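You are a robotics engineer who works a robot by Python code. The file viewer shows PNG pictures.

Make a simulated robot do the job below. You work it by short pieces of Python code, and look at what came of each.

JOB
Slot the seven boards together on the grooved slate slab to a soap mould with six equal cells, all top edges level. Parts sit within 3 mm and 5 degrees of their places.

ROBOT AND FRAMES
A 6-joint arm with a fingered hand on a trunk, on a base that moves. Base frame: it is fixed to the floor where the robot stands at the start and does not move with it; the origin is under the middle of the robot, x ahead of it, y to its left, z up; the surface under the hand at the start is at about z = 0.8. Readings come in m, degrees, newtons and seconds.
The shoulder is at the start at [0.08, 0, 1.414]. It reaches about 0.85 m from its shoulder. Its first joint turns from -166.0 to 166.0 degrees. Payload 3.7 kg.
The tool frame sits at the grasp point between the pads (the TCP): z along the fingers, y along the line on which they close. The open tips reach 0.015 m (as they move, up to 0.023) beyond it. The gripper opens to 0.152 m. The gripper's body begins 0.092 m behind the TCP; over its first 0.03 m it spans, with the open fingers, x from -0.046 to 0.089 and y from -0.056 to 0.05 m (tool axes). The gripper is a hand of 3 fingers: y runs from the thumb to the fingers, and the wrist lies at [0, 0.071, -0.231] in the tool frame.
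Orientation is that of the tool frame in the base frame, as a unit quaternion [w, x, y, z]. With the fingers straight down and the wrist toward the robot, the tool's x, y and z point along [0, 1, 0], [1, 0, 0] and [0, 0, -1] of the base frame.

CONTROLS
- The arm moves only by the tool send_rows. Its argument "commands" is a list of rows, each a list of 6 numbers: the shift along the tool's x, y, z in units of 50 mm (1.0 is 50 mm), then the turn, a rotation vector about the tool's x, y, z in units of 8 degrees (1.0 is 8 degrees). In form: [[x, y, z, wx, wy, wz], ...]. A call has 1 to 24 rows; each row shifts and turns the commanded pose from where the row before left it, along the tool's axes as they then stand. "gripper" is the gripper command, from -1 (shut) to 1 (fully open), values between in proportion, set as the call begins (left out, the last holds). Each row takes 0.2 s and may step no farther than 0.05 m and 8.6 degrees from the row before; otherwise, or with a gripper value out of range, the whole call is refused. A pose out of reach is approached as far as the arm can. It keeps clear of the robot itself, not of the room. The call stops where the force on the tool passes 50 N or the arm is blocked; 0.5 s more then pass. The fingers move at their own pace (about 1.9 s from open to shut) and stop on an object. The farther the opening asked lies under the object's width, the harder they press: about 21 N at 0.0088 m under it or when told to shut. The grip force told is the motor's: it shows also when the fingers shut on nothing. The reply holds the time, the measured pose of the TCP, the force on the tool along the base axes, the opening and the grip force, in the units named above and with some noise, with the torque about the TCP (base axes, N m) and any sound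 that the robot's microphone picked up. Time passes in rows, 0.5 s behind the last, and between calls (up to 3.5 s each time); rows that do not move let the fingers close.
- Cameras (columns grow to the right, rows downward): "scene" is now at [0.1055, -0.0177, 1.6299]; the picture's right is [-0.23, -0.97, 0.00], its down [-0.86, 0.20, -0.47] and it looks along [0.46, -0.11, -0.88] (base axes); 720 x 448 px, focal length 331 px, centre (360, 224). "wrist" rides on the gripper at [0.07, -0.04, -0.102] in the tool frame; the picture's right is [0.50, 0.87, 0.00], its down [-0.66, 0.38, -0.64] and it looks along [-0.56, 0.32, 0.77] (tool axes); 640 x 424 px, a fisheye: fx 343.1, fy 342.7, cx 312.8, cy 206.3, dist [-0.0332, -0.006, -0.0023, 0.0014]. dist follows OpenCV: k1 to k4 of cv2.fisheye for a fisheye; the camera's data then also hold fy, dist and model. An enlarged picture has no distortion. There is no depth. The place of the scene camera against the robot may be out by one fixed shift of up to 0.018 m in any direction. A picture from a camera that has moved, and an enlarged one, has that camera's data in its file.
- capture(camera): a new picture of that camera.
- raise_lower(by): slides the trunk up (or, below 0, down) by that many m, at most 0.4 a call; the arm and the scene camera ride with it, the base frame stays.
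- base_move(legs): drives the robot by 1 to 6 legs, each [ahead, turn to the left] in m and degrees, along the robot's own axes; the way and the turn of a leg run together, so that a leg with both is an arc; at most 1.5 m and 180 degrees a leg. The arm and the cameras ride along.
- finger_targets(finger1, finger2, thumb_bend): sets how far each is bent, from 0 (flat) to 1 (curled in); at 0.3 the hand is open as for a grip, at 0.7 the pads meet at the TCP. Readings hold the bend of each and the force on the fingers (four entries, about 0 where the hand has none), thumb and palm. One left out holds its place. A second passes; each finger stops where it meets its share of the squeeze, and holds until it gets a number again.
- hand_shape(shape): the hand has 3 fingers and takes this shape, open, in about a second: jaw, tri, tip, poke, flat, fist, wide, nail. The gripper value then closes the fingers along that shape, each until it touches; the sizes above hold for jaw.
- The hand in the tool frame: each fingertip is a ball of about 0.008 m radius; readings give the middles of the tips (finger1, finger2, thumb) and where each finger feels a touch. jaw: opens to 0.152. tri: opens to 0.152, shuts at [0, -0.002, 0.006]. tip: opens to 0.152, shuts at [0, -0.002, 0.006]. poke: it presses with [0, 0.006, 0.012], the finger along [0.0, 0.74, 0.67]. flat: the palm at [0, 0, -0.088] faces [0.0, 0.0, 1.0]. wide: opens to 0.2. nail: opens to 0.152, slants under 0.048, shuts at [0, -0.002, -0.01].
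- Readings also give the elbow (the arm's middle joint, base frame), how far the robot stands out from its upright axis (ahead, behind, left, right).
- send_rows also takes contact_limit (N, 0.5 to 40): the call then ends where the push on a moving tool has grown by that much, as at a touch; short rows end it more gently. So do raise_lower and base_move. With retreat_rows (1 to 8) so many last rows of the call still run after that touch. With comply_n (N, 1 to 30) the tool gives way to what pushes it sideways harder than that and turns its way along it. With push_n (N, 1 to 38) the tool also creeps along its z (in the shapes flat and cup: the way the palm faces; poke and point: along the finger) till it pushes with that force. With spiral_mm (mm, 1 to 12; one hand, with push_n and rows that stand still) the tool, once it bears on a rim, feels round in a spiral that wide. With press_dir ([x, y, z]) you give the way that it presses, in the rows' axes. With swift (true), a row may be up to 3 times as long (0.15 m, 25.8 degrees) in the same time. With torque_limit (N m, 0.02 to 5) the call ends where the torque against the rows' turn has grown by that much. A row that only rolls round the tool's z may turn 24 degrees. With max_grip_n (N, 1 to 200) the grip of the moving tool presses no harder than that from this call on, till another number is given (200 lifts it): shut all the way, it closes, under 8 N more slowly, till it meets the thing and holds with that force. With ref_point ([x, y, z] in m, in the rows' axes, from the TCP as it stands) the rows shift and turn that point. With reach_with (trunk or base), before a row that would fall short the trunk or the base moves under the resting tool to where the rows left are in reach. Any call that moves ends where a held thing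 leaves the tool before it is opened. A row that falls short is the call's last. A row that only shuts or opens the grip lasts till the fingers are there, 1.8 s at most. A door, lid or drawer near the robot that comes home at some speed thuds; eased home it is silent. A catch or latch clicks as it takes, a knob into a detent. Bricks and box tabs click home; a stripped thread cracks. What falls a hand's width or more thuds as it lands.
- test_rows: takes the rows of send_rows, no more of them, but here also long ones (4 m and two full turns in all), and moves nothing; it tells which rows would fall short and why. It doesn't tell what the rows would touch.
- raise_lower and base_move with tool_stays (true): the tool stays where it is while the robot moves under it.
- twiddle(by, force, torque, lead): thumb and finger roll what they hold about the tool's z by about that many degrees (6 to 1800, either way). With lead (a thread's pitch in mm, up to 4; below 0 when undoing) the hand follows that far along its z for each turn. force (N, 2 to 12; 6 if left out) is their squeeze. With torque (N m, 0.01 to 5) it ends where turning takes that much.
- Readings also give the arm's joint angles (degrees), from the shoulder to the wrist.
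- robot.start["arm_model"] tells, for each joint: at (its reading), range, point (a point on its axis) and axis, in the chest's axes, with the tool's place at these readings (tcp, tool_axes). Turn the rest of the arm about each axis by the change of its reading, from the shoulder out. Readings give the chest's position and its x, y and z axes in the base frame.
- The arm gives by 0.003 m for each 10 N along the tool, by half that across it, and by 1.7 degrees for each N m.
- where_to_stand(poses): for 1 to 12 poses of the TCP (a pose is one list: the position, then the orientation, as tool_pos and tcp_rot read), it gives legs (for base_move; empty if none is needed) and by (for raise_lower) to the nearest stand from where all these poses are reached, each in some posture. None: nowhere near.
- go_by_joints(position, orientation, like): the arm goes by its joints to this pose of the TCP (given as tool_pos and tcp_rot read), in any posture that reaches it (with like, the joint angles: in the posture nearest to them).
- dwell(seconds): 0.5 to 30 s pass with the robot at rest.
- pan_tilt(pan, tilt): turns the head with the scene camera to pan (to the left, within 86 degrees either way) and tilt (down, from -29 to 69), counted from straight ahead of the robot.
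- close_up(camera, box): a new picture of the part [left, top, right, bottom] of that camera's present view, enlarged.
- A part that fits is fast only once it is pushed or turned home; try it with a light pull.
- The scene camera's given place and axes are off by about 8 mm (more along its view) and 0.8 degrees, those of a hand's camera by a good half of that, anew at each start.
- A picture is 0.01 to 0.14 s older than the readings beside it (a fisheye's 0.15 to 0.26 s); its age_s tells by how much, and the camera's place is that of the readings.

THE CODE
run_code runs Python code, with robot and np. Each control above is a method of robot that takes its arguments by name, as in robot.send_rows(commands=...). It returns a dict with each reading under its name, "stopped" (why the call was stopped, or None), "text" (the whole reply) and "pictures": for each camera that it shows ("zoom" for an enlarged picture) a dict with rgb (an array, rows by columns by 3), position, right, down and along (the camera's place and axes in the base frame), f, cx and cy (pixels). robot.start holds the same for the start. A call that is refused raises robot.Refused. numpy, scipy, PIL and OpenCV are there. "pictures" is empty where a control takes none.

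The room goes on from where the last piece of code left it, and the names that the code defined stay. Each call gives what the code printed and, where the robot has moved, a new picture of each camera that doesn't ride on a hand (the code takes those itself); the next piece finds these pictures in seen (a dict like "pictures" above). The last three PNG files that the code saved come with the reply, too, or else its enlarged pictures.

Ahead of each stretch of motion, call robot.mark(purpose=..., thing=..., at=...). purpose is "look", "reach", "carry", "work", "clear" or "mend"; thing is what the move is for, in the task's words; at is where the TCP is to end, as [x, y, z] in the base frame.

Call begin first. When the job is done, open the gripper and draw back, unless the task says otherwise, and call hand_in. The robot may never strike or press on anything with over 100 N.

Request:
begin()

```text
The code runs in /workdir/runs/start0.
time: 0.0
tool_pos: [0.499, 0.331, 1.0615]
tcp_rot: [0.001, 0.707, 0.707, 0.0]
wrist_force: [0.1, 0.3, -0.5]
ft_torque: [0.02, 0.02, -0.02]
opening: 0.152
gripper_force: 0.1
shape: jaw
bend: [0.3, 0.3, 0.3]
finger forces: [0.1, 0.1, 0.1, 0.0, 0.0, 0.0]
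fingertips: [[0.0734, 0.0425, 0.006], [-0.0727, 0.042, 0.0063], [0.0002, -0.084, 0.006]]
joint angles: [-34.0, 77.4, 0.0, 2.3, 22.9, -112.8, 36.6]
elbow: [0.3638, 0.1913, 1.3735]
trunk travel left (down, up): [-0.774, 0.066]
robot x, y, heading: [0.0006, 0.0012, -0.0]
stands out: [0.633, 0.268, 0.427, 0.304]
chest position: [-0.0001, 0.0009, 1.416]
chest axes: [[1.0, 0.0, 0.0], [0.0, 1.0, -0.0001], [0.0, 0.0001, 1.0]]
head pan, tilt: [-13.3, 62.1]
at 0 s; pictures: scene
```

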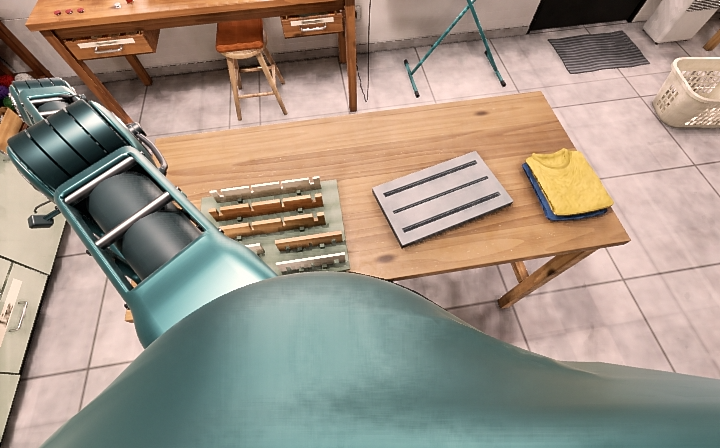

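```python
print(robot.start.keys())
print(robot.start['arm_model'])
p=robot.start['pictures']['scene']
print({k:v for k,v in p.items() if k!='rgb'})
r1=robot.close_up(camera='scene',box=[190,160,370,290])
r2=robot.close_up(camera='scene',box=[360,135,530,260])
print(r1['text'])
from PIL import Image
for n,r in (('a',r1),('b',r2)):
    z=r['pictures']['zoom']; print({k:v for k,v in z.items() if k!='rgb'}, z['rgb'].shape)
    Image.fromarray(z['rgb']).save(n+'.png')
```

```text
dict_keys(['stopped', 'text', 'time', 'tool_pos', 'tcp_rot', 'wrist_force', 'ft_torque', 'opening', 'gripper_force', 'shape', 'bend', 'finger forces', 'fingertips', 'joint angles', 'elbow', 'trunk travel left (down, up)', 'robot x, y, heading', 'stands out', 'chest position', 'chest axes', 'head pan, tilt', 'pictures', 'arm_model'])
{'at': [-34.01, 77.38, 0.0, 2.29, 22.95, -112.77, 36.64], 'range': [[-164.0, 164.0], [-66.0, 124.0], [0.0, 0.0], [2.0, 147.0], [-164.0, 164.0], [-115.0, 55.0], [-172.0, 172.0]], 'point': [[0.0799, -0.0002, 0.0983], [0.0799, -0.0002, 0.0001], [0.1628, 0.0557, -0.0223], [0.3624, 0.1904, -0.0402], [0.4255, 0.233, -0.0897], [0.5706, 0.3309, -0.1216], [0.5256, 0.3309, -0.1752]], 'axis': [[0.0, 0.0001, -1.0], [0.5593, -0.829, -0.0001], [0.0, 0.0, 0.0], [0.5593, -0.829, -0.0001], [0.8156, 0.5502, -0.1792], [0.4571, -0.8024, -0.3837], [-0.6429, 0.0, -0.766]], 'slides': [False, False, False, False, False, False, False], 'tcp': [0.4999, 0.3309, -0.3522], 'tool_axes': [[0.0, 1.0, 0.0], [1.0, 0.0, -0.0001], [-0.0001, 0.0, -1.0]]}
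{'position': array([ 0.1055, -0.0177,  1.6299]), 'right': array([-2.306e-01, -9.730e-01,  1.000e-04]), 'down': array([-0.8599,  0.2038, -0.4681]), 'along': array([ 0.4554, -0.1081, -0.8837]), 'f': 331.4, 'cx': 360.0, 'cy': 224.0, 'age_s': 0.077}
3.45 times; it has an f, cx and cy of its own
{'position': array([ 0.1055, -0.0177,  1.6299]), 'right': array([-2.306e-01, -9.730e-01,  1.000e-04]), 'down': array([-0.8599,  0.2038, -0.4681]), 'along': array([ 0.4554, -0.1081, -0.8837]), 'f': 1142.2, 'cx': 635.7, 'cy': 220.6, 'age_s': 0.077} (448, 720, 3)
{'position': array([ 0.1055, -0.0177,  1.6299]), 'right': array([-2.306e-01, -9.730e-01,  1.000e-04]), 'down': array([-0.8599,  0.2038, -0.4681]), 'along': array([ 0.4554, -0.1081, -0.8837]), 'f': 1187.9, 'cx': 55.4, 'cy': 319.0, 'age_s': 0.077} (448, 720, 3)
at 0 s; pictures: a.png, b.png
```

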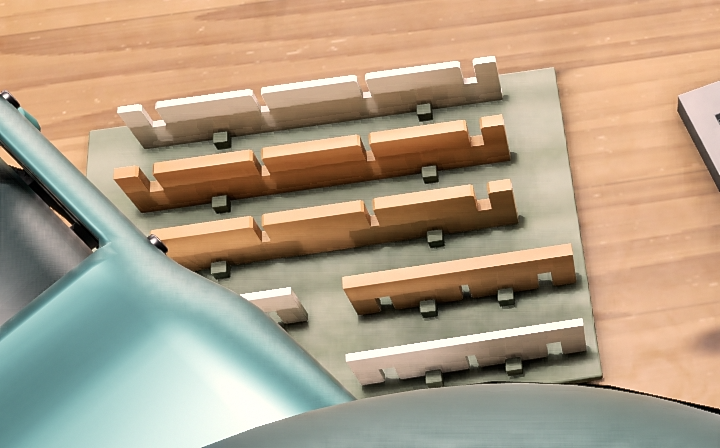

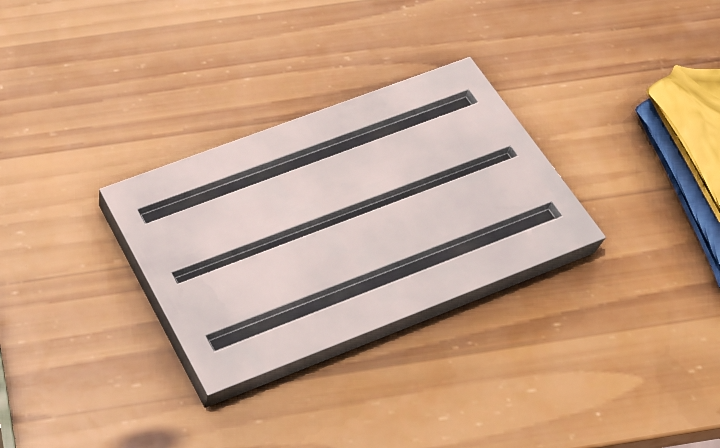

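```python
import pickle
Z={}
def cu(name,box,cam='scene',save=True):
    r=robot.close_up(camera=cam,box=box); z=r['pictures']['zoom']; Z[name]=z
    if save: Image.fromarray(z['rgb']).save(name+'.png')
    return z
cu('r1',[195,170,285,226]);cu('r2',[265,170,355,226]);cu('r3',[262,222,352,278])
for k in ('r1','r2','r3'): print(Z[k]['f'],Z[k]['rgb'].shape)
```

```text
2651.5 (448, 720, 3)
2651.5 (448, 720, 3)
2651.5 (448, 720, 3)
at 0 s; pictures: r1.png, r2.png, r3.png
```

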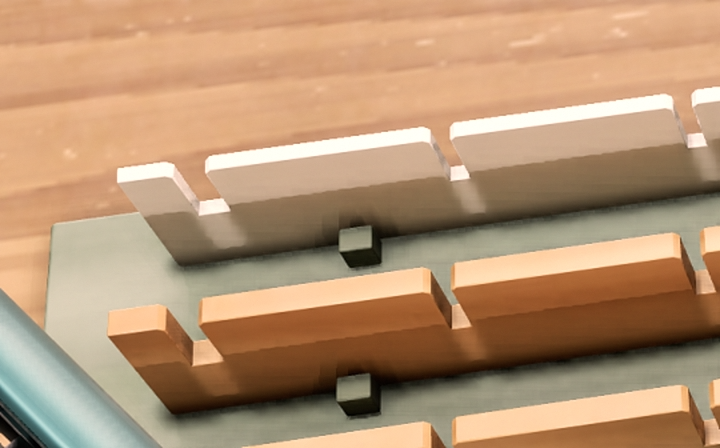

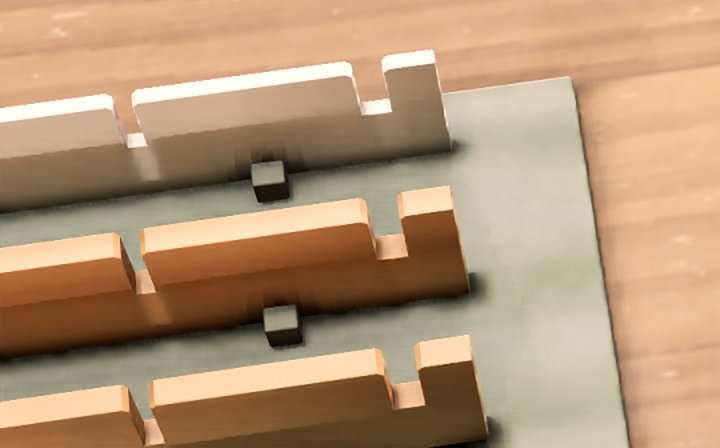

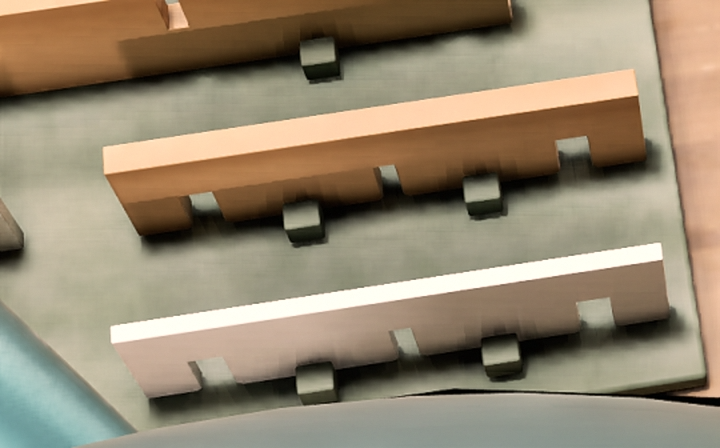

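```python
r=robot.capture(camera='wrist'); w=r['pictures']['wrist']; W0=w
print({k:v for k,v in w.items() if k!='rgb'})
Image.fromarray(w['rgb']).save('w.png')
def ray(p,u,v):
    if p.get('dist') is not None and 'fy' in p:
        import cv2
        K=np.array([[p['f'],0,p['cx']],[0,p['fy'],p['cy']],[0,0,1.]])
        x,y=cv2.fisheye.undistortPoints(np.array([[[u,v]]],float),K,np.array(p['dist'],float))[0,0]
    else:
        x=(u-p['cx'])/p['f']; y=(v-p['cy'])/p['f']
    d=np.array(p['along'])+x*np.array(p['right'])+y*np.array(p['down'])
    return d/np.linalg.norm(d)
def hit(p,u,v,z):
    d=ray(p,u,v); o=np.array(p['position']); return o+d*(z-o[2])/d[2]
A=r1['pictures']['zoom'];B=r2['pictures']['zoom']
for n,(u,v) in dict(c1=(99,189),c2=(470,57),c3=(605,238),c4=(208,394),g1a=(141,216),g1b=(474,97),g2a=(175,277),g2b=(514,152),g3a=(210,343),g3b=(557,210)).items():
    print(n,hit(B,u,v,0.82).round(4))
for n,(u,v) in dict(m1=(90,130),m2=(555,68),m3=(602,377)).items(): print(n,hit(A,u,v,0.805).round(4))
for n,(u,v) in dict(L1a=(118,110),L1b=(496,59),L2a=(113,172),L2b=(503,119),L3b=(512,184),C1a=(343,283),C1b=(571,249),C2a=(346,358),C2b=(583,322)).items(): print(n,hit(A,u,v,0.855).round(4))
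```

```text
{'position': array([0.4602, 0.4012, 1.1634]), 'right': array([8.653e-01, 5.012e-01, 4.000e-04]), 'down': array([ 0.3829, -0.6616,  0.6447]), 'along': array([ 0.3234, -0.5577, -0.7644]), 'f': 343.1, 'cx': 312.8, 'cy': 206.3, 'fy': 342.7, 'dist': array([-0.0332, -0.006 , -0.0023,  0.0014]), 'model': 'fisheye', 'age_s': 0.192}
c1 [ 0.6319 -0.1793  0.82  ]
c2 [ 0.6914 -0.529   0.82  ]
c3 [ 0.4928 -0.5618  0.82  ]
c4 [ 0.4349 -0.213   0.82  ]
g1a [ 0.5986 -0.2059  0.82  ]
g1b [ 0.6496 -0.5152  0.82  ]
g2a [ 0.5376 -0.2169  0.82  ]
g2b [ 0.588  -0.5251  0.82  ]
g3a [ 0.4755 -0.2268  0.82  ]
g3b [ 0.5264 -0.5357  0.82  ]
m1 [0.723  0.3142 0.805 ]
m2 [ 0.6947 -0.0846  0.805 ]
m3 [ 0.4053 -0.0625  0.805 ]
L1a [0.7    0.2717 0.855 ]
L1b [ 0.6792 -0.0347  0.855 ]
L2a [0.6415 0.277  0.855 ]
L2b [ 0.6196 -0.0298  0.855 ]
L3b [ 0.5586 -0.026   0.855 ]
C1a [0.5039 0.1122 0.855 ]
C1b [ 0.4924 -0.0592  0.855 ]
C2a [0.4438 0.1168 0.855 ]
C2b [ 0.4319 -0.0555  0.855 ]
at 0 s; pictures: w.png
```

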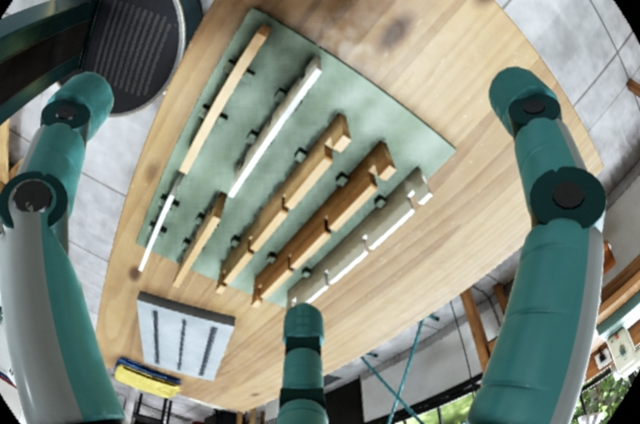

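```python
cu('w1',[240,60,470,230],'wrist');cu('w2',[120,160,350,330],'wrist');cu('w3',[150,0,380,200],'wrist')
for k in ('w1','w2','w3'): print({a:v for a,v in Z[k].items() if a!='rgb'},Z[k]['rgb'].shape)
```

```text
{'position': array([0.4602, 0.4012, 1.1634]), 'right': array([8.653e-01, 5.012e-01, 4.000e-04]), 'down': array([ 0.3829, -0.6616,  0.6447]), 'along': array([ 0.3234, -0.5577, -0.7644]), 'f': 829.5, 'cx': 192.2, 'cy': 497.2, 'age_s': 0.192} (640, 640, 3)
{'position': array([0.4602, 0.4012, 1.1634]), 'right': array([8.653e-01, 5.012e-01, 4.000e-04]), 'down': array([ 0.3829, -0.6616,  0.6447]), 'along': array([ 0.3234, -0.5577, -0.7644]), 'f': 806.6, 'cx': 547.6, 'cy': 206.3, 'age_s': 0.192} (640, 640, 3)
{'position': array([0.4602, 0.4012, 1.1634]), 'right': array([8.653e-01, 5.012e-01, 4.000e-04]), 'down': array([ 0.3829, -0.6616,  0.6447]), 'along': array([ 0.3234, -0.5577, -0.7644]), 'f': 753.5, 'cx': 465.4, 'cy': 622.2, 'age_s': 0.192} (640, 640, 3)
at 0 s; pictures: w1.png, w2.png, w3.png
```

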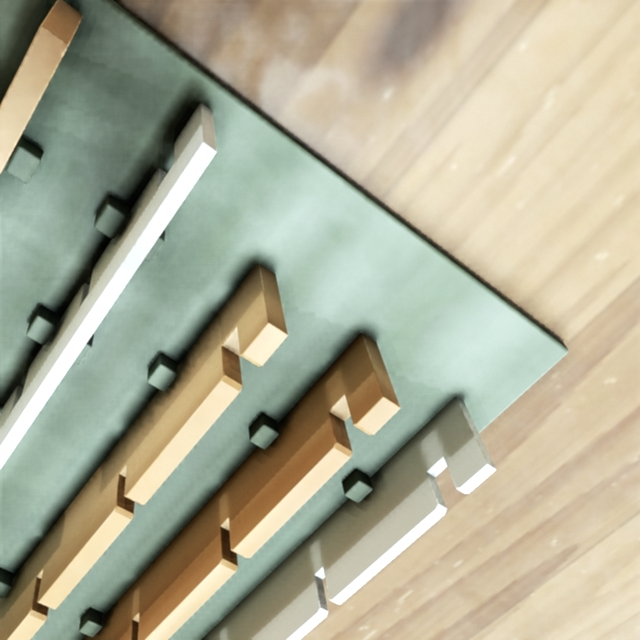

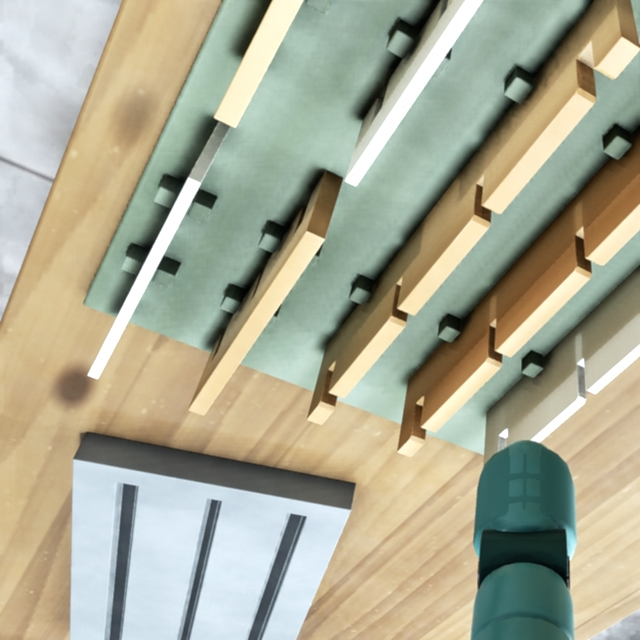

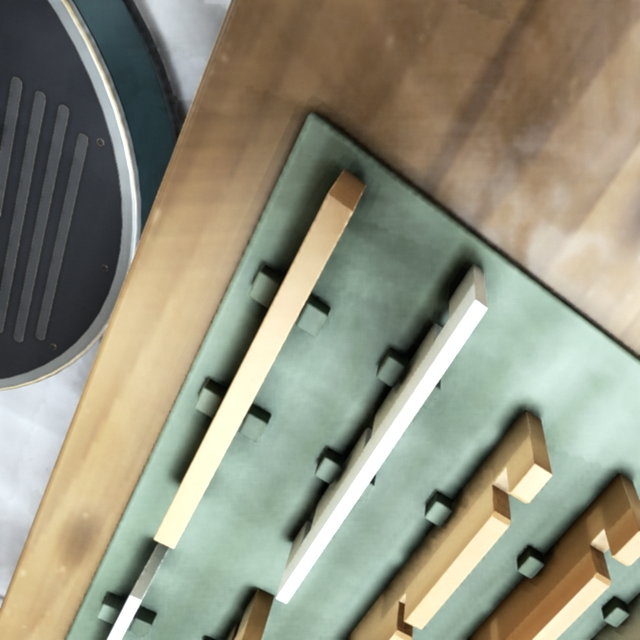

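```python
from scipy.optimize import least_squares
from scipy.spatial.transform import Rotation as Rot
Z['A']=A;Z['B']=B
def camR(p):
    M=np.array([p['right'],p['down'],p['along']],float).T
    U,_,Vt=np.linalg.svd(M); return U@Vt
def proj(p,X,d=np.zeros(6)):
    R=camR(p); o=np.array(p['position'])+R@d[:3]; R=R@Rot.from_rotvec(d[3:]).as_matrix()
    c=(np.atleast_2d(X)-o)@R
    x=c[:,0]/c[:,2]; y=c[:,1]/c[:,2]
    if 'dist' in p and p.get('model')=='fisheye':
        rr=np.hypot(c[:,0],c[:,1]); th=np.arctan2(rr,c[:,2]); k=p['dist']
        td=th*(1+k[0]*th**2+k[1]*th**4+k[2]*th**6+k[3]*th**8)
        return np.c_[p['f']*td*c[:,0]/rr+p['cx'],p['fy']*td*c[:,1]/rr+p['cy']]
    return np.c_[p['f']*x+p['cx'],p['f']*y+p['cy']]
# obs: image, object, (end +1 left, side +1 far, top 1/0), uv
O=[('r1','L1',(1,1,1),(117,169)),('r1','L1',(1,-1,1),(118,183)),('r1','L1',(1,-1,0),(180,265)),
('r1','L2',(1,1,1),(108,312)),('r1','L2',(1,-1,1),(109,338)),('r1','L2',(1,-1,0),(175,413)),
('r2','L1',(-1,1,1),(433,50)),('r2','L1',(-1,-1,1),(435,64)),('r2','L1',(-1,-1,0),(451,150)),
('r2','L2',(-1,1,1),(450,186)),('r2','L2',(-1,-1,1),(453,211)),('r2','L2',(-1,-1,0),(469,292)),
('r2','L3',(-1,1,1),(470,335)),('r2','L3',(-1,-1,1),(472,360)),('r2','L3',(-1,-1,0),(487,440)),
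('r3','C1',(1,1,1),(104,147)),('r3','C1',(1,-1,1),(106,175)),('r3','C1',(1,-1,0),(141,236)),
('r3','C1',(-1,1,1),(635,69)),('r3','C1',(-1,-1,1),(638,96)),('r3','C1',(-1,-1,0),(646,161)),
('r3','C2',(1,1,1),(111,326)),('r3','C2',(1,-1,1),(112,343)),('r3','C2',(1,-1,0),(148,398)),
('r3','C2',(-1,1,1),(661,243)),('r3','C2',(-1,-1,1),(662,260)),('r3','C2',(-1,-1,0),(668,319)),
('w1','L1',(1,1,1),(495,469)),('w1','L1',(1,-1,1),(488,463)),('w1','L1',(1,-1,0),(458,398)),
('w1','L2',(1,1,1),(399,407)),('w1','L2',(1,-1,1),(385,396)),('w1','L2',(1,-1,0),(362,334)),
('w1','L3',(1,1,1),(287,334)),('w1','L3',(1,-1,1),(270,322)),('w1','L3',(1,-1,0),(258,264)),
('w1','C3',(1,1,1),(216,150)),('w1','C3',(1,-1,1),(204,141)),('w1','C3',(1,-1,0),(199,104)),
('w2','C2',(1,1,1),(200,183)),('w2','C2',(1,-1,1),(187,178)),('w2','C2',(-1,1,1),(98,379)),('w2','C2',(-1,-1,1),(87,376)),
('w2','C1',(1,1,1),(325,238)),('w2','C1',(1,-1,1),(308,231)),('w2','C1',(-1,1,1),(205,415)),('w2','C1',(-1,-1,1),(189,411)),
('w2','L3',(-1,1,1),(322,424)),('w2','L3',(-1,-1,1),(307,420)),('w2','L2',(-1,1,1),(412,456)),('w2','L2',(-1,-1,1),(398,451)),
('w2','C3',(-1,1,1),(356,186)),('w2','C3',(-1,-1,1),(344,180)),('w2','C4',(-1,1,1),(236,127)),('w2','C4',(-1,-1,1),(214,118)),
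('w3','C4',(1,1,1),(354,210)),('w3','C4',(1,-1,1),(329,192)),
('w2','S',(1,-1,1),(74,459)),('w2','S',(1,1,1),(351,510)),('w2','S',(1,-1,0),(84,433)),('w2','S',(1,1,0),(354,484)),
('B','S',(1,1,1),(99,189)),('B','S',(-1,1,1),(470,57)),('B','S',(-1,-1,1),(605,238)),('B','S',(1,-1,1),(208,394)),('B','S',(1,-1,0),(206,406))]
names=['L1','L2','L3','C1','C2','C3','C4','S']
init=dict(L1=(.69,.118,-4),L2=(.63,.123,-4),L3=(.57,.127,-4),C1=(.498,.026,-4),C2=(.438,.03,-4),C3=(.51,.215,-4),C4=(.45,.22,-4),S=(.563,-.371,9.5))
dim0=dict(LL=.307,LC=.172,tk=.012,tn=.007,HL=.05,HC=.04,zm=.803,SL=.355,SW=.2,SH=.02,zt=.8)
def unpack(x):
    P={n:x[3*i:3*i+3] for i,n in enumerate(names)}; k=24
    D=dict(zip(dim0,x[k:k+len(dim0)])); k+=len(dim0)
    return P,D,x[k:k+6],x[k+6:k+12]
def corner(P,D,n,c):
    x,y,a=P[n]; a=np.radians(a); ex=np.array([np.cos(a),np.sin(a),0]); ey=np.array([-np.sin(a),np.cos(a),0])
    if n=='S': L,T,H,z=D['SL'],D['SW'],D['SH'],D['zt']
    else:
        L=D['LL'] if n[0]=='L' else D['LC']; H=D['HL'] if n[0]=='L' else D['HC']; z=D['zm']
        T=D['tn'] if n in('L1','C2','C3') else D['tk']
    return np.array([x,y,z+H*c[2]])+ey*L/2*c[0]+ex*T/2*c[1]
def res(x):
    P,D,ds,dw=unpack(x); r=[]
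    for im,n,c,uv in O:
        r+=list((proj(Z[im],corner(P,D,n,c),dw if im[0]=='w' else ds)[0]-uv)/1.5)
    r+=list(ds[:3]/.008)+list(ds[3:]/np.radians(.6))+list(dw[:3]/.003)+list(dw[3:]/np.radians(.3))
    r+=[(D['zm']-D['zt']-.003)/.002]
    return np.array(r)
x0=np.r_[np.concatenate([init[n] for n in names]),list(dim0.values()),np.zeros(12)]
s=least_squares(res,x0,loss='soft_l1',x_scale='jac');P,D,ds,dw=unpack(s.x)
np.set_printoptions(precision=4,suppress=True,linewidth=160)
print(P);print({k:round(v,4) for k,v in D.items()});print(ds,dw,np.sqrt(np.mean(s.fun**2)))
```

```text
{'L1': array([ 0.6761,  0.1274, -4.2248]), 'L2': array([ 0.6168,  0.1318, -4.206 ]), 'L3': array([ 0.5576,  0.1361, -4.1836]), 'C1': array([ 0.4905,  0.037 , -4.2362]), 'C2': array([ 0.4313,  0.0416, -4.2738]), 'C3': array([ 0.5055,  0.2445, -4.2363]), 'C4': array([ 0.4469,  0.2492, -4.2144]), 'S': array([ 0.5518, -0.3515,  9.3862])}
{'LL': np.float64(0.3001), 'LC': np.float64(0.1696), 'tk': np.float64(0.0096), 'tn': np.float64(0.0056), 'HL': np.float64(0.0539), 'HC': np.float64(0.049), 'zm': np.float64(0.823), 'SL': np.float64(0.3456), 'SW': np.float64(0.1966), 'SH': np.float64(0.0206), 'zt': np.float64(0.8168)}
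[-0.0053  0.002  -0.0041  0.0001 -0.0067  0.0051] [-0.0001  0.0004  0.0008  0.0082  0.0086  0.0018] 0.6291866775262556
at 0 s; pictures: none, as the robot has not moved
```

```python
cu('s1',[368,180,448,250]);cu('s2',[445,148,525,218])
print(Z['s1']['f'],Z['s1']['rgb'].shape)
cu('w4',[125,280,245,390],'wrist')
```

```text
2121.2 (448, 720, 3)
at 0 s; pictures: s1.png, s2.png, w4.png
```

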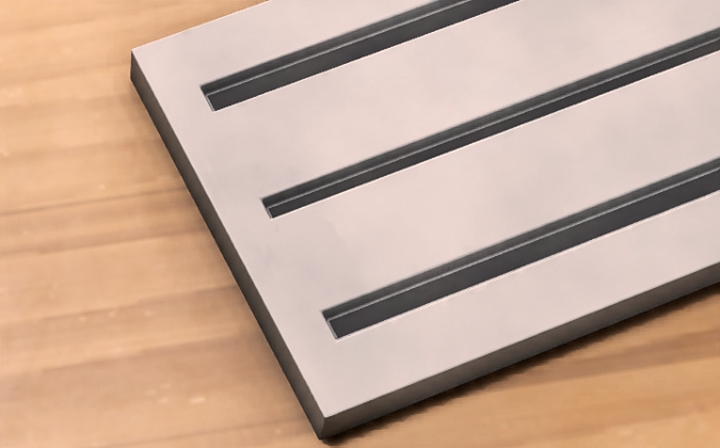

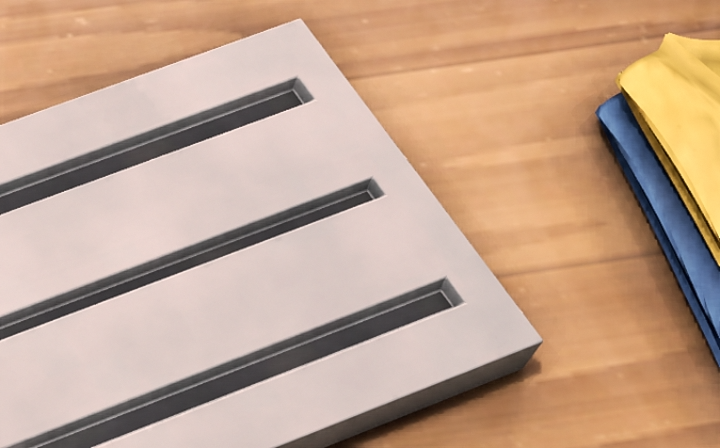

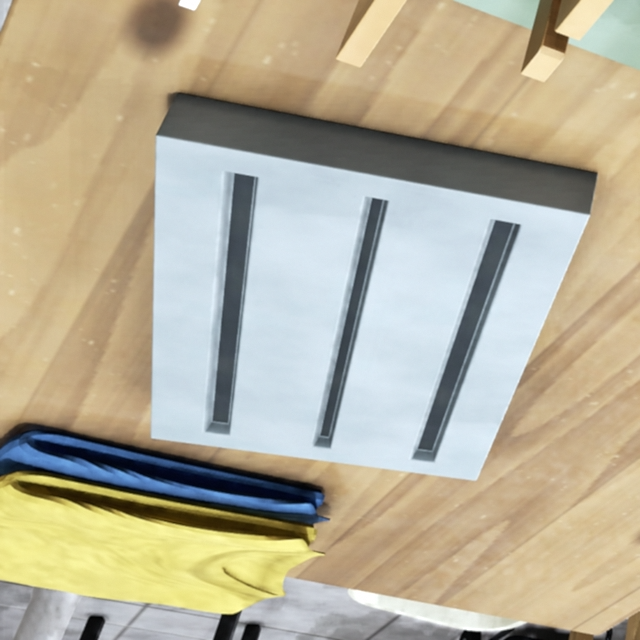

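```python
def corrcam(p,d):
    R=camR(p); q=dict(p); q['position']=np.array(p['position'])+R@d[:3]; R=R@Rot.from_rotvec(d[3:]).as_matrix()
    q['right'],q['down'],q['along']=R.T; return q
def toS(X,Ps):
    a=np.radians(Ps[2]); d=X[:2]-Ps[:2]; return np.array([d@[np.cos(a),np.sin(a)],d@[-np.sin(a),np.cos(a)]])
zs=D['zt']+D['SH']
for im,pts in (('s1',[(200,85),(213,112),(260,198),(271,219),(321,311),(335,340),(131,49),(324,418)]),('s2',[(298,76),(315,100),(372,177),(385,196),(447,277),(466,303),(300,18),(543,342)])):
    print([ (toS(hit(corrcam(Z[im],ds),u,v,zs),P['S'])*1000).round(1).tolist() for u,v in pts])
# slots of long boards / cross boards
zl=D['zm']+D['HL']
print('L2',[(toS(hit(corrcam(Z['r1'],ds),u,v,zl),P['L2'])*1000).round(1).tolist() for u,v in [(161,305),(203,299),(429,268),(456,263),(678,233),(705,229)]])
print('L2',[(toS(hit(corrcam(Z['r2'],ds),u,v,zl),P['L2'])*1000).round(1).tolist() for u,v in [(118,233),(144,229),(362,198),(402,193)]])
def hitplane(p,u,v,o,n):
    d=ray(p,u,v); c=np.array(p['position']); return c+d*((o-c)@n)/(d@n)
for im,n,pts in (('r3','C1',[(187,195),(213,191),(375,168),(393,165),(556,140),(586,136),(190,228),(223,222),(383,198),(402,195),(557,171),(592,167)]),('r3','C2',[(191,361),(223,356),(391,331),(410,328),(577,302),(609,297)]),('r2','L2',[(377,261),(408,256),(137,295),(156,292)]),('r1','L2',[(194,366),(223,361),(452,330),(471,327)])):
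    a=np.radians(P[n][2]); nn=np.array([np.cos(a),np.sin(a),0]); o=corner(P,D,n,(0,-1,0))
    out=[]
    for u,v in pts:
        X=hitplane(corrcam(Z[im],ds),u,v,o,nn); out.append((round(toS(X,P[n])[1]*1000,1),round((X[2]-D['zm'])*1000,1)))
    print(n,np.array(out).tolist())
AM=robot.start['arm_model']
def fk(q,full=False):
    R=np.eye(3);t=np.zeros(3);pts=[]
    for i in range(7):
        ax=np.array(AM['axis'][i]);p0=np.array(AM['point'][i]);pts.append(R@p0+t)
        if i==2: continue
        Ri=Rot.from_rotvec(ax/np.linalg.norm(ax)*np.radians(q[i]-AM['at'][i])).as_matrix()
        t=R@(p0-Ri@p0)+t;R=R@Ri
    if full: return R@np.array(AM['tcp'])+t,R@np.array(AM['tool_axes']).T,pts
    return R@np.array(AM['tcp'])+t,R@np.array(AM['tool_axes']).T
def Rdown(yaw):  # yaw = direction of tool y
    a=np.radians(yaw); y=np.array([np.cos(a),np.sin(a),0]); z=np.array([0,0,-1.]); return np.c_[np.cross(y,z),y,z]
def quat(R):
    q=Rot.from_matrix(R).as_quat(); return [q[3],q[0],q[1],q[2]]
lo=np.array(AM['range'])[:,0];hi=np.array(AM['range'])[:,1];idx=[0,1,3,4,5,6]
def ik(p,R,q0):
    def f(v):
        q=np.zeros(7);q[idx]=v;pp,RR=fk(q);return np.r_[(pp-p)*10,Rot.from_matrix(RR@R.T).as_rotvec()]
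    s=least_squares(f,np.clip(np.array(q0,float)[idx],lo[idx]+.01,hi[idx]-.01),bounds=(lo[idx],hi[idx]),x_scale=30)
    q=np.zeros(7);q[idx]=s.x;return q,np.linalg.norm(s.fun)
print(Rdown(0))
poses=[]
for n in names[:7]: poses.append([*P[n][:2],0.865]+quat(Rdown(175.8)))
a=np.radians(9.39);ex=np.array([np.cos(a),np.sin(a)]);ey=np.array([-np.sin(a),np.cos(a)])
for k in(-1,1): poses.append([*(P['S'][:2]+ex*k*.06),0.875]+quat(Rdown(189.4)))
for k in(-1,1): poses.append([*(P['S'][:2]+ey*k*.13),0.875]+quat(Rdown(99.4)))
r=robot.where_to_stand(poses=[[float(v) for v in p] for p in poses]);print(r['text'])
```

```text
[[69.3, 152.3], [54.1, 152.9], [6.2, 152.7], [-5.1, 152.8], [-53.5, 152.7], [-68.0, 153.4], [99.0, 172.8], [-98.3, 173.4]]
[[69.1, -153.5], [53.9, -153.2], [5.8, -153.3], [-5.6, -152.8], [-53.9, -153.7], [-68.8, -153.7], [98.8, -173.2], [-99.1, -173.0]]
L2 [[4.7, 133.5], [4.8, 119.7], [4.6, 45.3], [5.1, 36.3], [4.7, -37.7], [4.8, -46.8]]
L2 [[4.7, -37.7], [4.8, -46.5], [5.1, -120.2], [4.8, -133.7]]
C1 [[64.0, 25.5], [55.5, 25.6], [3.1, 24.8], [-2.9, 25.0], [-56.4, 25.5], [-66.2, 25.2], [68.2, 0.2], [57.1, 1.0], [3.8, 1.1], [-2.6, 1.2], [-54.7, 1.8], [-66.4, 0.8]]
C2 [[65.6, 25.5], [55.6, 25.6], [2.8, 25.1], [-3.3, 25.2], [-56.4, 25.7], [-66.6, 25.8]]
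L2 [[-120.9, 28.8], [-131.7, 29.2], [-38.2, 28.7], [-44.8, 28.9]]
L2 [[131.8, 28.8], [121.9, 29.3], [45.2, 28.5], [38.7, 28.7]]
[[-0.  1.  0.]
 [ 1.  0.  0.]
 [ 0.  0. -1.]]
legs: [[0.0, -18.4], [0.2372, 0.0], [0.0, 18.4]]
by: -0.1
at 0 s; pictures: scene
```

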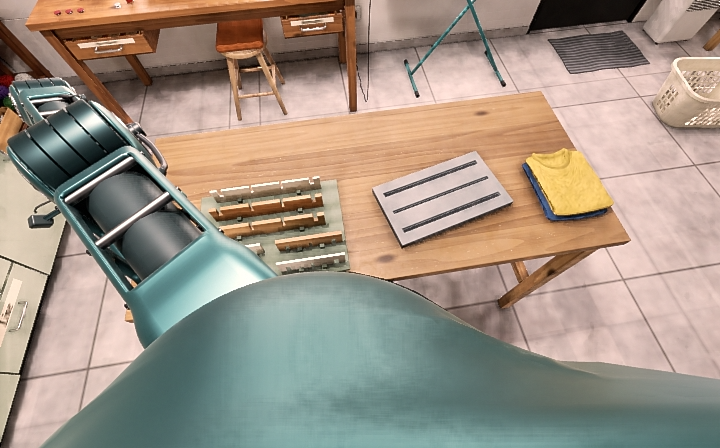

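```python
sc=corrcam(robot.start['pictures']['scene'],ds)
print('table',[hit(sc,u,v,D['zt']).round(3) for u,v in[(390,279),(630,242),(541,92),(150,140),(127,320)]])
print('leg foot',hit(sc,503,305,0).round(3))
wc=corrcam(W0,dw)
for zb in (0.25,0.35): print('base',zb,[hit(wc,u,v,zb).round(3) for u,v in[(183,30),(165,80),(130,108),(110,113),(95,5),(85,45),(203,20),(185,60)]])
def inchest(p,R,st):
    bx,by,h,dz=st; Rb=Rot.from_euler('z',h,degrees=True).as_matrix()
    return Rb.T@(np.array(p)-[bx,by,1.416+dz]),Rb.T@R
def poselist(yg,yl,yc):
    L=[]
    for n in names[:7]:
        for z in(0.865,0.95): L.append((n,[*P[n][:2],z],Rdown(yg)))
    for k in(-1,1):
        for z in(0.875,0.95): L.append(('G%d'%k,[*(P['S'][:2]+ex*k*.06),z],Rdown(yl)))
    for k in(-1,1):
        for z in(0.875,0.96): L.append(('X%d'%k,[*(P['S'][:2]+ey*k*.127),z],Rdown(yc)))
    return L
def evalst(st,opt,verbose=False):
    out=[]
    for n,p,R in poselist(*opt):
        pc,Rc=inchest(p,R,st)
        wpt=pc+Rc@[0,.071,-.231]; az=-np.degrees(np.arctan2(wpt[1],wpt[0]-.08))
        best=None
        for q0 in ([az,60,0,60,0,-30,0],[az,60,0,60,0,-90,0],[az,60,0,60,0,-30,150],[az,60,0,60,0,-30,-150],[az,60,0,60,60,-30,0],[az,60,0,60,-60,-30,0]):
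            q,e=ik(pc,Rc,q0)
            if best is None or e<best[1]: best=(q,e)
            if e<1e-3: break
        out.append((n,best[0],best[1]))
        if verbose: print(n,p[2],best[0].round(0),round(best[1],3))
    return out
print('opt b');o=evalst((0.15,-0.09,-30,-0.1),(175.8,189.4,99.4),True)
print('opt a');o=evalst((0.15,-0.09,-30,-0.1),(-4.2,9.4,99.4),True)
```

```text
table [array([ 0.352, -0.143,  0.817]), array([ 0.3  , -0.798,  0.817]), array([ 0.885, -0.844,  0.817]), array([0.985, 0.484, 0.817]), array([0.402, 0.506, 0.817])]
leg foot [ 0.343 -0.778  0.   ]
base 0.25 [array([0.23 , 0.112, 0.25 ]), array([ 0.235, -0.051,  0.25 ]), array([ 0.15 , -0.189,  0.25 ]), array([ 0.082, -0.238,  0.25 ]), array([-0.082,  0.091,  0.25 ]), array([-0.077, -0.044,  0.25 ]), array([0.271, 0.161, 0.25 ]), array([0.271, 0.032, 0.25 ])]
base 0.35 [array([0.255, 0.144, 0.35 ]), array([ 0.26 , -0.002,  0.35 ]), array([ 0.184, -0.125,  0.35 ]), array([ 0.124, -0.168,  0.35 ]), array([-0.023,  0.125,  0.35 ]), array([-0.018,  0.005,  0.35 ]), array([0.292, 0.187, 0.35 ]), array([0.291, 0.072, 0.35 ])]
opt b
L1 0.865 [ -64.   32.    0.   77.  -24.  -77. -143.] 0.0
L1 0.95 [ -64.   36.    0.   88.  -24.  -91. -149.] 0.0
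L2 0.865 [ -69.   24.    0.   91.  -26.  -84. -141.] 0.0
L2 0.95 [ -69.   30.    0.  101.  -27.  -98. -148.] 0.0
L3 0.865 [ -75.   17.    0.  101.  -29.  -90. -138.] 0.0
L3 0.95 [ -75.   24.    0.  111.  -30. -105. -146.] 0.0
C1 0.865 [ -71.   -1.    0.  126.  -27.  -94. -145.] 0.0
C1 0.95 [ -71.    9.    0.  137.  -29. -112. -155.] 0.0
C2 0.865 [ -81.   -7.    0.  132.  -32.  -98. -137.] 0.0
C2 0.95 [ -82.    2.    0.  145.  -36. -115. -150.] 0.033
C3 0.865 [ -90.   26.    0.   87.  -36.  -93. -124.] 0.0
C3 0.95 [ -90.   32.    0.   97.  -37. -105. -133.] 0.0
C4 0.865 [ -98.   23.    0.   93.  -38.  -99. -120.] 0.0
C4 0.95 [ -98.   29.    0.  102.  -41. -111. -130.] 0.0
G-1 0.875 [  20.    8.    0.  117.   34. -100.  134.] 0.0
G-1 0.95 [  20.   16.    0.  126.   37. -113.  144.] 0.0
G1 0.875 [  5.  20.   0. 100.  27. -89. 143.] 0.0
G1 0.95 [   5.   26.    0.  108.   27. -102.  149.] 0.0
X-1 0.875 [   9.   27.    0.   87.  -25.  -83. -143.] 0.0
X-1 0.96 [   9.   33.    0.   97.  -25.  -97. -149.] 0.0
X1 0.875 [ -25.    6.    0.  120.  -41. -109. -124.] 0.0
X1 0.96 [ -27.   10.    0.  134.  -48. -115. -137.] 0.147
opt a
L1 0.865 [ -56.   63.    0.   14.   20. -108.   31.] 0.068
L1 0.95 [ -56.   76.    0.    2.   20. -114.   32.] 0.015
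L2 0.865 [ -59.   67.    0.    2.   21. -108.   33.] 0.102
L2 0.95 [ -60.   74.    0.    2.   23. -115.   44.] 0.294
L3 0.865 [ -62.   65.    0.    2.   24. -114.   37.] 0.274
L3 0.95 [ -58.   15.    0.  115.   46. -115.   72.] 0.756
C1 0.865 [ -57.   -8.    0.  127.   25. -115.   50.] 0.647
C1 0.95 [ -56.  -10.    0.  144.   29. -115.   55.] 0.868
C2 0.865 [ -64.  -14.    0.  134.   27. -115.   58.] 0.593
C2 0.95 [ -61.  -15.    0.  147.   33. -115.   63.] 0.825
C3 0.865 [ -76.   56.    0.   25.   33. -115.   57.] 0.176
C3 0.95 [ -72.   29.    0.   95.   51. -115.   87.] 0.532
C4 0.865 [ -81.   26.    0.   85.   42. -115.   80.] 0.269
C4 0.95 [ -77.   24.    0.  105.   53. -115.   94.] 0.508
G-1 0.875 [   2.    3.    0.  119.  -36. -115.  -69.] 0.557
G-1 0.95 [  -1.    2.    0.  133.  -45. -115.  -77.] 0.752
G1 0.875 [  -7.   67.    0.    2.  -22. -115.  -34.] 0.226
G1 0.95 [ -11.   16.    0.  113.  -43. -115.  -66.] 0.783
X-1 0.875 [   9.   27.    0.   87.  -25.  -83. -143.] 0.0
X-1 0.96 [   9.   33.    0.   97.  -25.  -97. -149.] 0.0
X1 0.875 [ -25.    6.    0.  120.  -41. -109. -124.] 0.0
X1 0.96 [ -27.   10.    0.  134.  -48. -115. -137.] 0.147
at 0 s; pictures: none, as the robot has not moved
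```

```python
q00=np.zeros(7)
p0_,R0_,pts0=fk(q00,True)
print(np.array(pts0),p0_,R0_)
sh=pts0[1];el=pts0[3];wr=pts0[5]
Lu=np.linalg.norm(el-sh);Lf=np.linalg.norm(wr-el)
au=np.arctan2((el-sh)[2],(el-sh)[0]);af=np.arctan2((wr-el)[2],(wr-el)[0])
wt=R0_.T@(wr-p0_);print(Lu,Lf,np.degrees([au,af]),wt)
def axes_at(q):
    R=np.eye(3);out=[]
    for i in range(7):
        ax=np.array(AM['axis'][i]);out.append(R@ax)
        if i!=2:R=R@Rot.from_rotvec(ax/np.linalg.norm(ax)*np.radians(q[i]-AM['at'][i])).as_matrix()
    return np.array(out)
AX=axes_at(q00);print(AX)
def rx(ax,a):
    ax=ax/np.linalg.norm(ax);K=np.array([[0,-ax[2],ax[1]],[ax[2],0,-ax[0]],[-ax[1],ax[0],0]]);return np.eye(3)+np.sin(a)*K+(1-np.cos(a))*K@K
def aik(p,R):
    w=p+R@wt-sh;d=np.hypot(w[0],w[1]);az=np.arctan2(w[1],w[0]);r=np.linalg.norm(w)
    c=(r*r-Lu**2-Lf**2)/(2*Lu*Lf)
    if abs(c)>1: return None
    b=np.arccos(c);pu=np.arctan2(w[2],d)-np.arctan2(Lf*np.sin(b),Lu+Lf*np.cos(b))
    q1=pu-au;q3=b-(af-au)
    Rf=rx(AX[0],-az)@rx(AX[1],q1+q3)
    M=Rf.T@R@R0_.T
    Bm=np.c_[np.cross(AX[5],AX[4]),AX[5],AX[4]];Mm=Bm.T@M@Bm
    q5=-np.arccos(np.clip(Mm[2,2],-1,1));q4=np.arctan2(-Mm[1,2],-Mm[0,2]);q6=np.arctan2(-Mm[2,1],Mm[2,0])
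    return np.degrees([-az,q1,0,q3,q4,q5,q6])
print(aik(np.array(AM['tcp']),np.array(AM['tool_axes']).T))
```

```text
[[ 0.0799 -0.0002  0.0983]
 [ 0.0799 -0.0002  0.0001]
 [ 0.0799 -0.0002 -0.1024]
 [ 0.115  -0.0002 -0.3413]
 [ 0.08   -0.0001 -0.425 ]
 [ 0.0799 -0.0001 -0.603 ]
 [ 0.0799 -0.0001 -0.6729]] [ 0.174  -0.0001 -0.825 ] [[ 0.0001  0.766   0.6428]
 [ 1.     -0.0001  0.    ]
 [ 0.0001  0.6428 -0.766 ]]
0.3431598752768161 0.2640335598119552 [-84.1275 -97.6305] [-0.      0.0707 -0.2306]
[[ 0.      0.0001 -1.    ]
 [-0.0001 -1.     -0.0001]
 [ 0.      0.      0.    ]
 [-0.0001 -1.     -0.0001]
 [ 0.0001  0.     -1.    ]
 [-0.     -1.     -0.0001]
 [ 0.      0.0001 -1.    ]]
[ -34.0087   67.6351    0.       24.7192   25.8032 -124.3395   42.582 ]
at 0 s; pictures: none, as the robot has not moved
```

```python
def margin(q):
    if q is None: return -99
    return min(q[5]+115,q[3]-25,147-q[3],172-abs(q[6]),q[1]+66)
def margins(sx,sy,dz,L,h=-20):
    st=(sx-.08*np.cos(np.radians(h)),sy-.08*np.sin(np.radians(h)),h,dz)
    return [margin(aik(*inchest(p,R,st))) for n,p,R in L]
def PL(yg,yl,yc,long=True,cross=True):
    L=[]
    for n in names[:7]:
        if (n[0]=='L' and long) or (n[0]=='C' and cross):
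            for z in(0.86,0.94): L.append((n,[*P[n][:2],z],Rdown(yg)))
    if long:
      for k in(-1,1):
        for z in(0.87,0.92): L.append(('G%d'%k,[*(P['S'][:2]+ex*k*.061),z],Rdown(yl)))
    if cross:
      for k in(-1,1):
        for z in(0.88,0.95): L.append(('X%d'%k,[*(P['S'][:2]+ey*k*.127),z],Rdown(yc)))
    return L
for nm,L in (('all',PL(175.8,9.4,99.4)),('long',PL(175.8,9.4,99.4,cross=False)),('long2',PL(-4.2,189.4,99.4,cross=False)),('cross',PL(175.8,9.4,99.4,long=False))):
    out=[]
    for dz in(-.1,-.05,0,.03,.06):
        for sx in np.arange(.1,.46,.025):
            for sy in np.arange(-.3,.15,.025):
                out.append((min(margins(sx,sy,dz,L)),sx,sy,dz))
    out.sort(reverse=True);print(nm);print(np.array(out[:6]))
```

```text
all
[[ 6.3253  0.35    0.      0.06  ]
 [ 5.1576  0.375   0.025   0.06  ]
 [ 4.9792  0.375   0.      0.06  ]
 [ 4.2426  0.35    0.025   0.03  ]
 [ 4.1226  0.325  -0.025   0.06  ]
 [ 2.4779  0.35   -0.025   0.06  ]]
long
[[11.2806  0.425   0.05    0.06  ]
 [11.138   0.45    0.05    0.06  ]
 [ 8.749   0.425   0.075   0.03  ]
 [ 7.9243  0.4     0.025   0.06  ]
 [ 7.7996  0.45    0.025   0.06  ]
 [ 7.7864  0.45    0.075   0.03  ]]
long2
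[[ 0.3172  0.45   -0.225   0.06  ]
 [-1.4655  0.45   -0.25    0.03  ]
 [-2.7159  0.425  -0.2     0.06  ]
 [-3.1019  0.45   -0.2     0.06  ]
 [-3.3934  0.45   -0.275   0.    ]
 [-4.6242  0.4    -0.225   0.03  ]]
cross
[[24.0857  0.25   -0.1     0.06  ]
 [22.4261  0.275  -0.1     0.06  ]
 [21.5164  0.275  -0.125   0.06  ]
 [21.2997  0.3    -0.125   0.06  ]
 [21.1149  0.25   -0.125   0.06  ]
 [21.0843  0.225  -0.125   0.06  ]]
at 0 s; pictures: none, as the robot has not moved
```

```python
cu('w5',[0,0,220,140],'wrist')
im=Z['w5']['rgb'].astype(float); Image.fromarray(np.clip(255*(im/255)**0.6,0,255).astype('uint8')).save('w5.png')
def Rtool(yaw,beta=0): return Rdown(yaw)@Rot.from_euler('y',beta,degrees=True).as_matrix()
def PL2(beta):
    L=[]
    for n in names[:3]:
        for z in(0.86,0.94): L.append((n,[*P[n][:2],z],Rtool(175.8,beta)))
    for k in(-1,1):
        for z in(0.87,0.92): L.append(('G%d'%k,[*(P['S'][:2]+ex*k*.061),z],Rtool(9.4,beta)))
    return L
LC_=PL(175.8,9.4,99.4,long=False)
for beta in(0,-10,-15,-20,-30):
    L=PL2(beta)
    for sxm in (0.2,0.25,0.3):
        out=[]
        for dz in(-.05,0,.03,.06):
            for sy in np.arange(-.2,.1,.02):
                out.append((min(margins(sxm,sy,dz,L+LC_)),sxm,sy,dz))
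        out.sort(reverse=True);print(beta,np.array(out[0]))
```

```text
0 [-18.6781   0.2     -0.14     0.    ]
0 [-8.0331  0.25   -0.08    0.03  ]
0 [-0.3392  0.3    -0.06    0.06  ]
-10 [-11.8635   0.2     -0.1      0.    ]
-10 [-0.623  0.25  -0.04   0.03 ]
-10 [ 7.1764  0.3    -0.02    0.06  ]
-15 [-8.0527  0.2    -0.02   -0.05  ]
-15 [ 1.4465  0.25   -0.08    0.06  ]
-15 [ 7.7371  0.3    -0.02    0.06  ]
-20 [-3.771  0.2   -0.    -0.05 ]
-20 [ 5.3967  0.25   -0.02    0.03  ]
-20 [ 8.7065  0.3    -0.02    0.06  ]
-30 [ 0.4895  0.2    -0.     -0.05  ]
-30 [ 6.5067  0.25   -0.08    0.06  ]
-30 [ 6.427  0.3   -0.04   0.06 ]
at 0 s; pictures: w5.png
```

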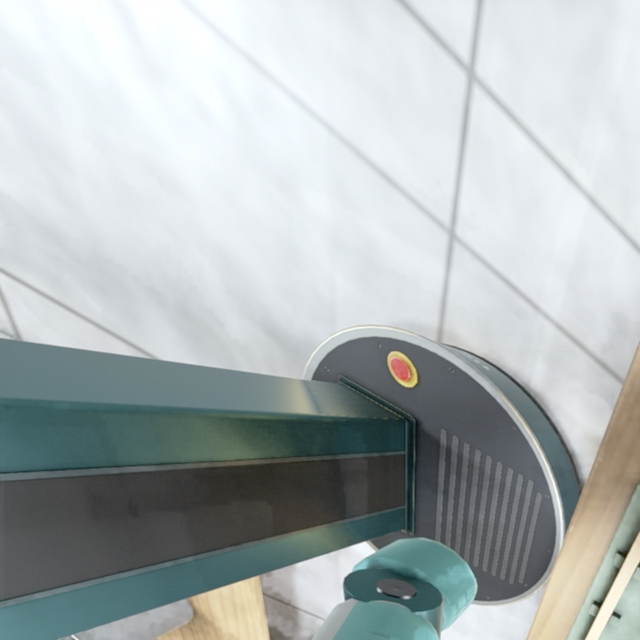

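```python
cu('t1',[380,220,640,380]);cu('t2',[40,230,200,380])
def elbow_clear(q):
    _,_,pts=fk(q,True); e=pts[3]; w=pts[5]
    def dcol(p):
        dx=max(-0.21-p[0],0,p[0]+0.06); dy=max(abs(p[1])-0.075,0); return np.hypot(dx,dy)
    return min(dcol(e),dcol(w),dcol((e+w)/2))
for st in [(0.24,0,0,0.06),(0.27,0,0,0.06),(0.29,0,0,0.06)]:
    print(st)
    for n,p,R in PL(175.8,9.4,99.4,cross=False)+[('G%d'%k,[*(P['S'][:2]+ex*k*.061),0.94],Rdown(9.4)) for k in(-1,0,1)]:
        q=aik(*inchest(p,R,st)); print('  ',n,p[2],None if q is None else (q.round(0),round(margin(q),1),round(elbow_clear(q),3)))
```

```text
(0.24, 0, 0, 0.06)
   L1 0.86 (array([ -25.,    3.,    0.,   84.,  -23.,  -53., -143.]), np.float64(29.2), np.float64(0.19))
   L1 0.94 (array([ -25.,    3.,    0.,  102.,  -19.,  -70., -150.]), np.float64(22.1), np.float64(0.188))
   L2 0.86 (array([ -31.,   -5.,    0.,   94.,  -26.,  -57., -136.]), np.float64(35.7), np.float64(0.143))
   L2 0.94 (array([ -31.,   -5.,    0.,  111.,  -23.,  -73., -144.]), np.float64(27.7), np.float64(0.143))
   L3 0.86 (array([ -40.,  -13.,    0.,  101.,  -31.,  -61., -127.]), np.float64(45.2), np.float64(0.108))
   L3 0.94 (array([ -40.,  -13.,    0.,  118.,  -28.,  -76., -136.]), np.float64(28.7), np.float64(0.107))
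   G-1 0.87 (array([ 55.,  24.,   0.,  56., -36., -98., -64.]), np.float64(17.0), np.float64(0.248))
   G-1 0.92 (array([  55.,   22.,    0.,   70.,  -38., -108.,  -72.]), np.float64(7.0), np.float64(0.239))
   G1 0.87 None
   G1 0.92 (array([  42.,   38.,    0.,   43.,  -32., -105.,  -54.]), np.float64(9.5), np.float64(0.326))
   G-1 0.94 (array([  55.,   22.,    0.,   75.,  -39., -111.,  -75.]), np.float64(3.5), np.float64(0.238))
   G0 0.94 (array([  48.,   28.,    0.,   65.,  -36., -113.,  -66.]), np.float64(2.4), np.float64(0.275))
   G1 0.94 (array([  42.,   36.,    0.,   50.,  -33., -110.,  -57.]), np.float64(4.6), np.float64(0.321))
(0.27, 0, 0, 0.06)
   L1 0.86 (array([ -27.,   -1.,    0.,   89.,  -24.,  -55., -140.]), np.float64(31.7), np.float64(0.164))
   L1 0.94 (array([ -27.,   -1.,    0.,  107.,  -21.,  -71., -148.]), np.float64(24.2), np.float64(0.164))
   L2 0.86 (array([ -35.,   -9.,    0.,   98.,  -28.,  -59., -132.]), np.float64(39.7), np.float64(0.123))
   L2 0.94 (array([ -35.,  -10.,    0.,  115.,  -25.,  -74., -141.]), np.float64(31.2), np.float64(0.122))
   L3 0.86 (array([ -46.,  -16.,    0.,  104.,  -34.,  -63., -121.]), np.float64(43.5), np.float64(0.096))
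   L3 0.94 (array([ -46.,  -17.,    0.,  121.,  -30.,  -78., -131.]), np.float64(25.7), np.float64(0.095))
   G-1 0.87 (array([ 59.,  21.,   0.,  62., -37., -98., -68.]), np.float64(17.1), np.float64(0.227))
   G-1 0.92 (array([  59.,   19.,    0.,   75.,  -39., -107.,  -76.]), np.float64(7.7), np.float64(0.22))
   G1 0.87 (array([ 45.,  38.,   0.,  31., -32., -94., -49.]), np.float64(6.5), np.float64(0.321))
   G1 0.92 (array([  45.,   32.,    0.,   54.,  -33., -109.,  -59.]), np.float64(6.3), np.float64(0.297))
   G-1 0.94 (array([  59.,   19.,    0.,   80.,  -40., -111.,  -79.]), np.float64(4.3), np.float64(0.22))
   G0 0.94 (array([  51.,   24.,    0.,   72.,  -38., -113.,  -71.]), np.float64(2.0), np.float64(0.254))
   G1 0.94 (array([  45.,   31.,    0.,   60.,  -34., -113.,  -62.]), np.float64(2.2), np.float64(0.294))
(0.29, 0, 0, 0.06)
   L1 0.86 (array([ -29.,   -4.,    0.,   93.,  -25.,  -56., -138.]), np.float64(33.8), np.float64(0.149))
   L1 0.94 (array([ -29.,   -4.,    0.,  110.,  -22.,  -72., -146.]), np.float64(26.0), np.float64(0.148))
   L2 0.86 (array([ -38.,  -12.,    0.,  100.,  -30.,  -60., -129.]), np.float64(42.8), np.float64(0.111))
   L2 0.94 (array([ -38.,  -12.,    0.,  118.,  -26.,  -75., -138.]), np.float64(29.4), np.float64(0.11))
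   L3 0.86 (array([ -50.,  -19.,    0.,  105.,  -35.,  -65., -116.]), np.float64(41.9), np.float64(0.092))
   L3 0.94 (array([ -50.,  -19.,    0.,  123.,  -32.,  -80., -126.]), np.float64(24.0), np.float64(0.09))
   G-1 0.87 (array([ 61.,  19.,   0.,  65., -38., -97., -71.]), np.float64(17.6), np.float64(0.214))
   G-1 0.92 (array([  61.,   17.,    0.,   78.,  -39., -107.,  -79.]), np.float64(8.5), np.float64(0.209))
   G1 0.87 (array([ 47.,  32.,   0.,  42., -33., -98., -54.]), np.float64(16.8), np.float64(0.296))
   G1 0.92 (array([  47.,   28.,    0.,   60.,  -35., -110.,  -62.]), np.float64(5.2), np.float64(0.28))
   G-1 0.94 (array([  61.,   17.,    0.,   83.,  -40., -110.,  -81.]), np.float64(5.1), np.float64(0.209))
   G0 0.94 (array([  53.,   22.,    0.,   76.,  -38., -113.,  -73.]), np.float64(2.1), np.float64(0.24))
   G1 0.94 (array([  47.,   28.,    0.,   65.,  -36., -114.,  -65.]), np.float64(1.3), np.float64(0.278))
at 0 s; pictures: t1.png, t2.png
```

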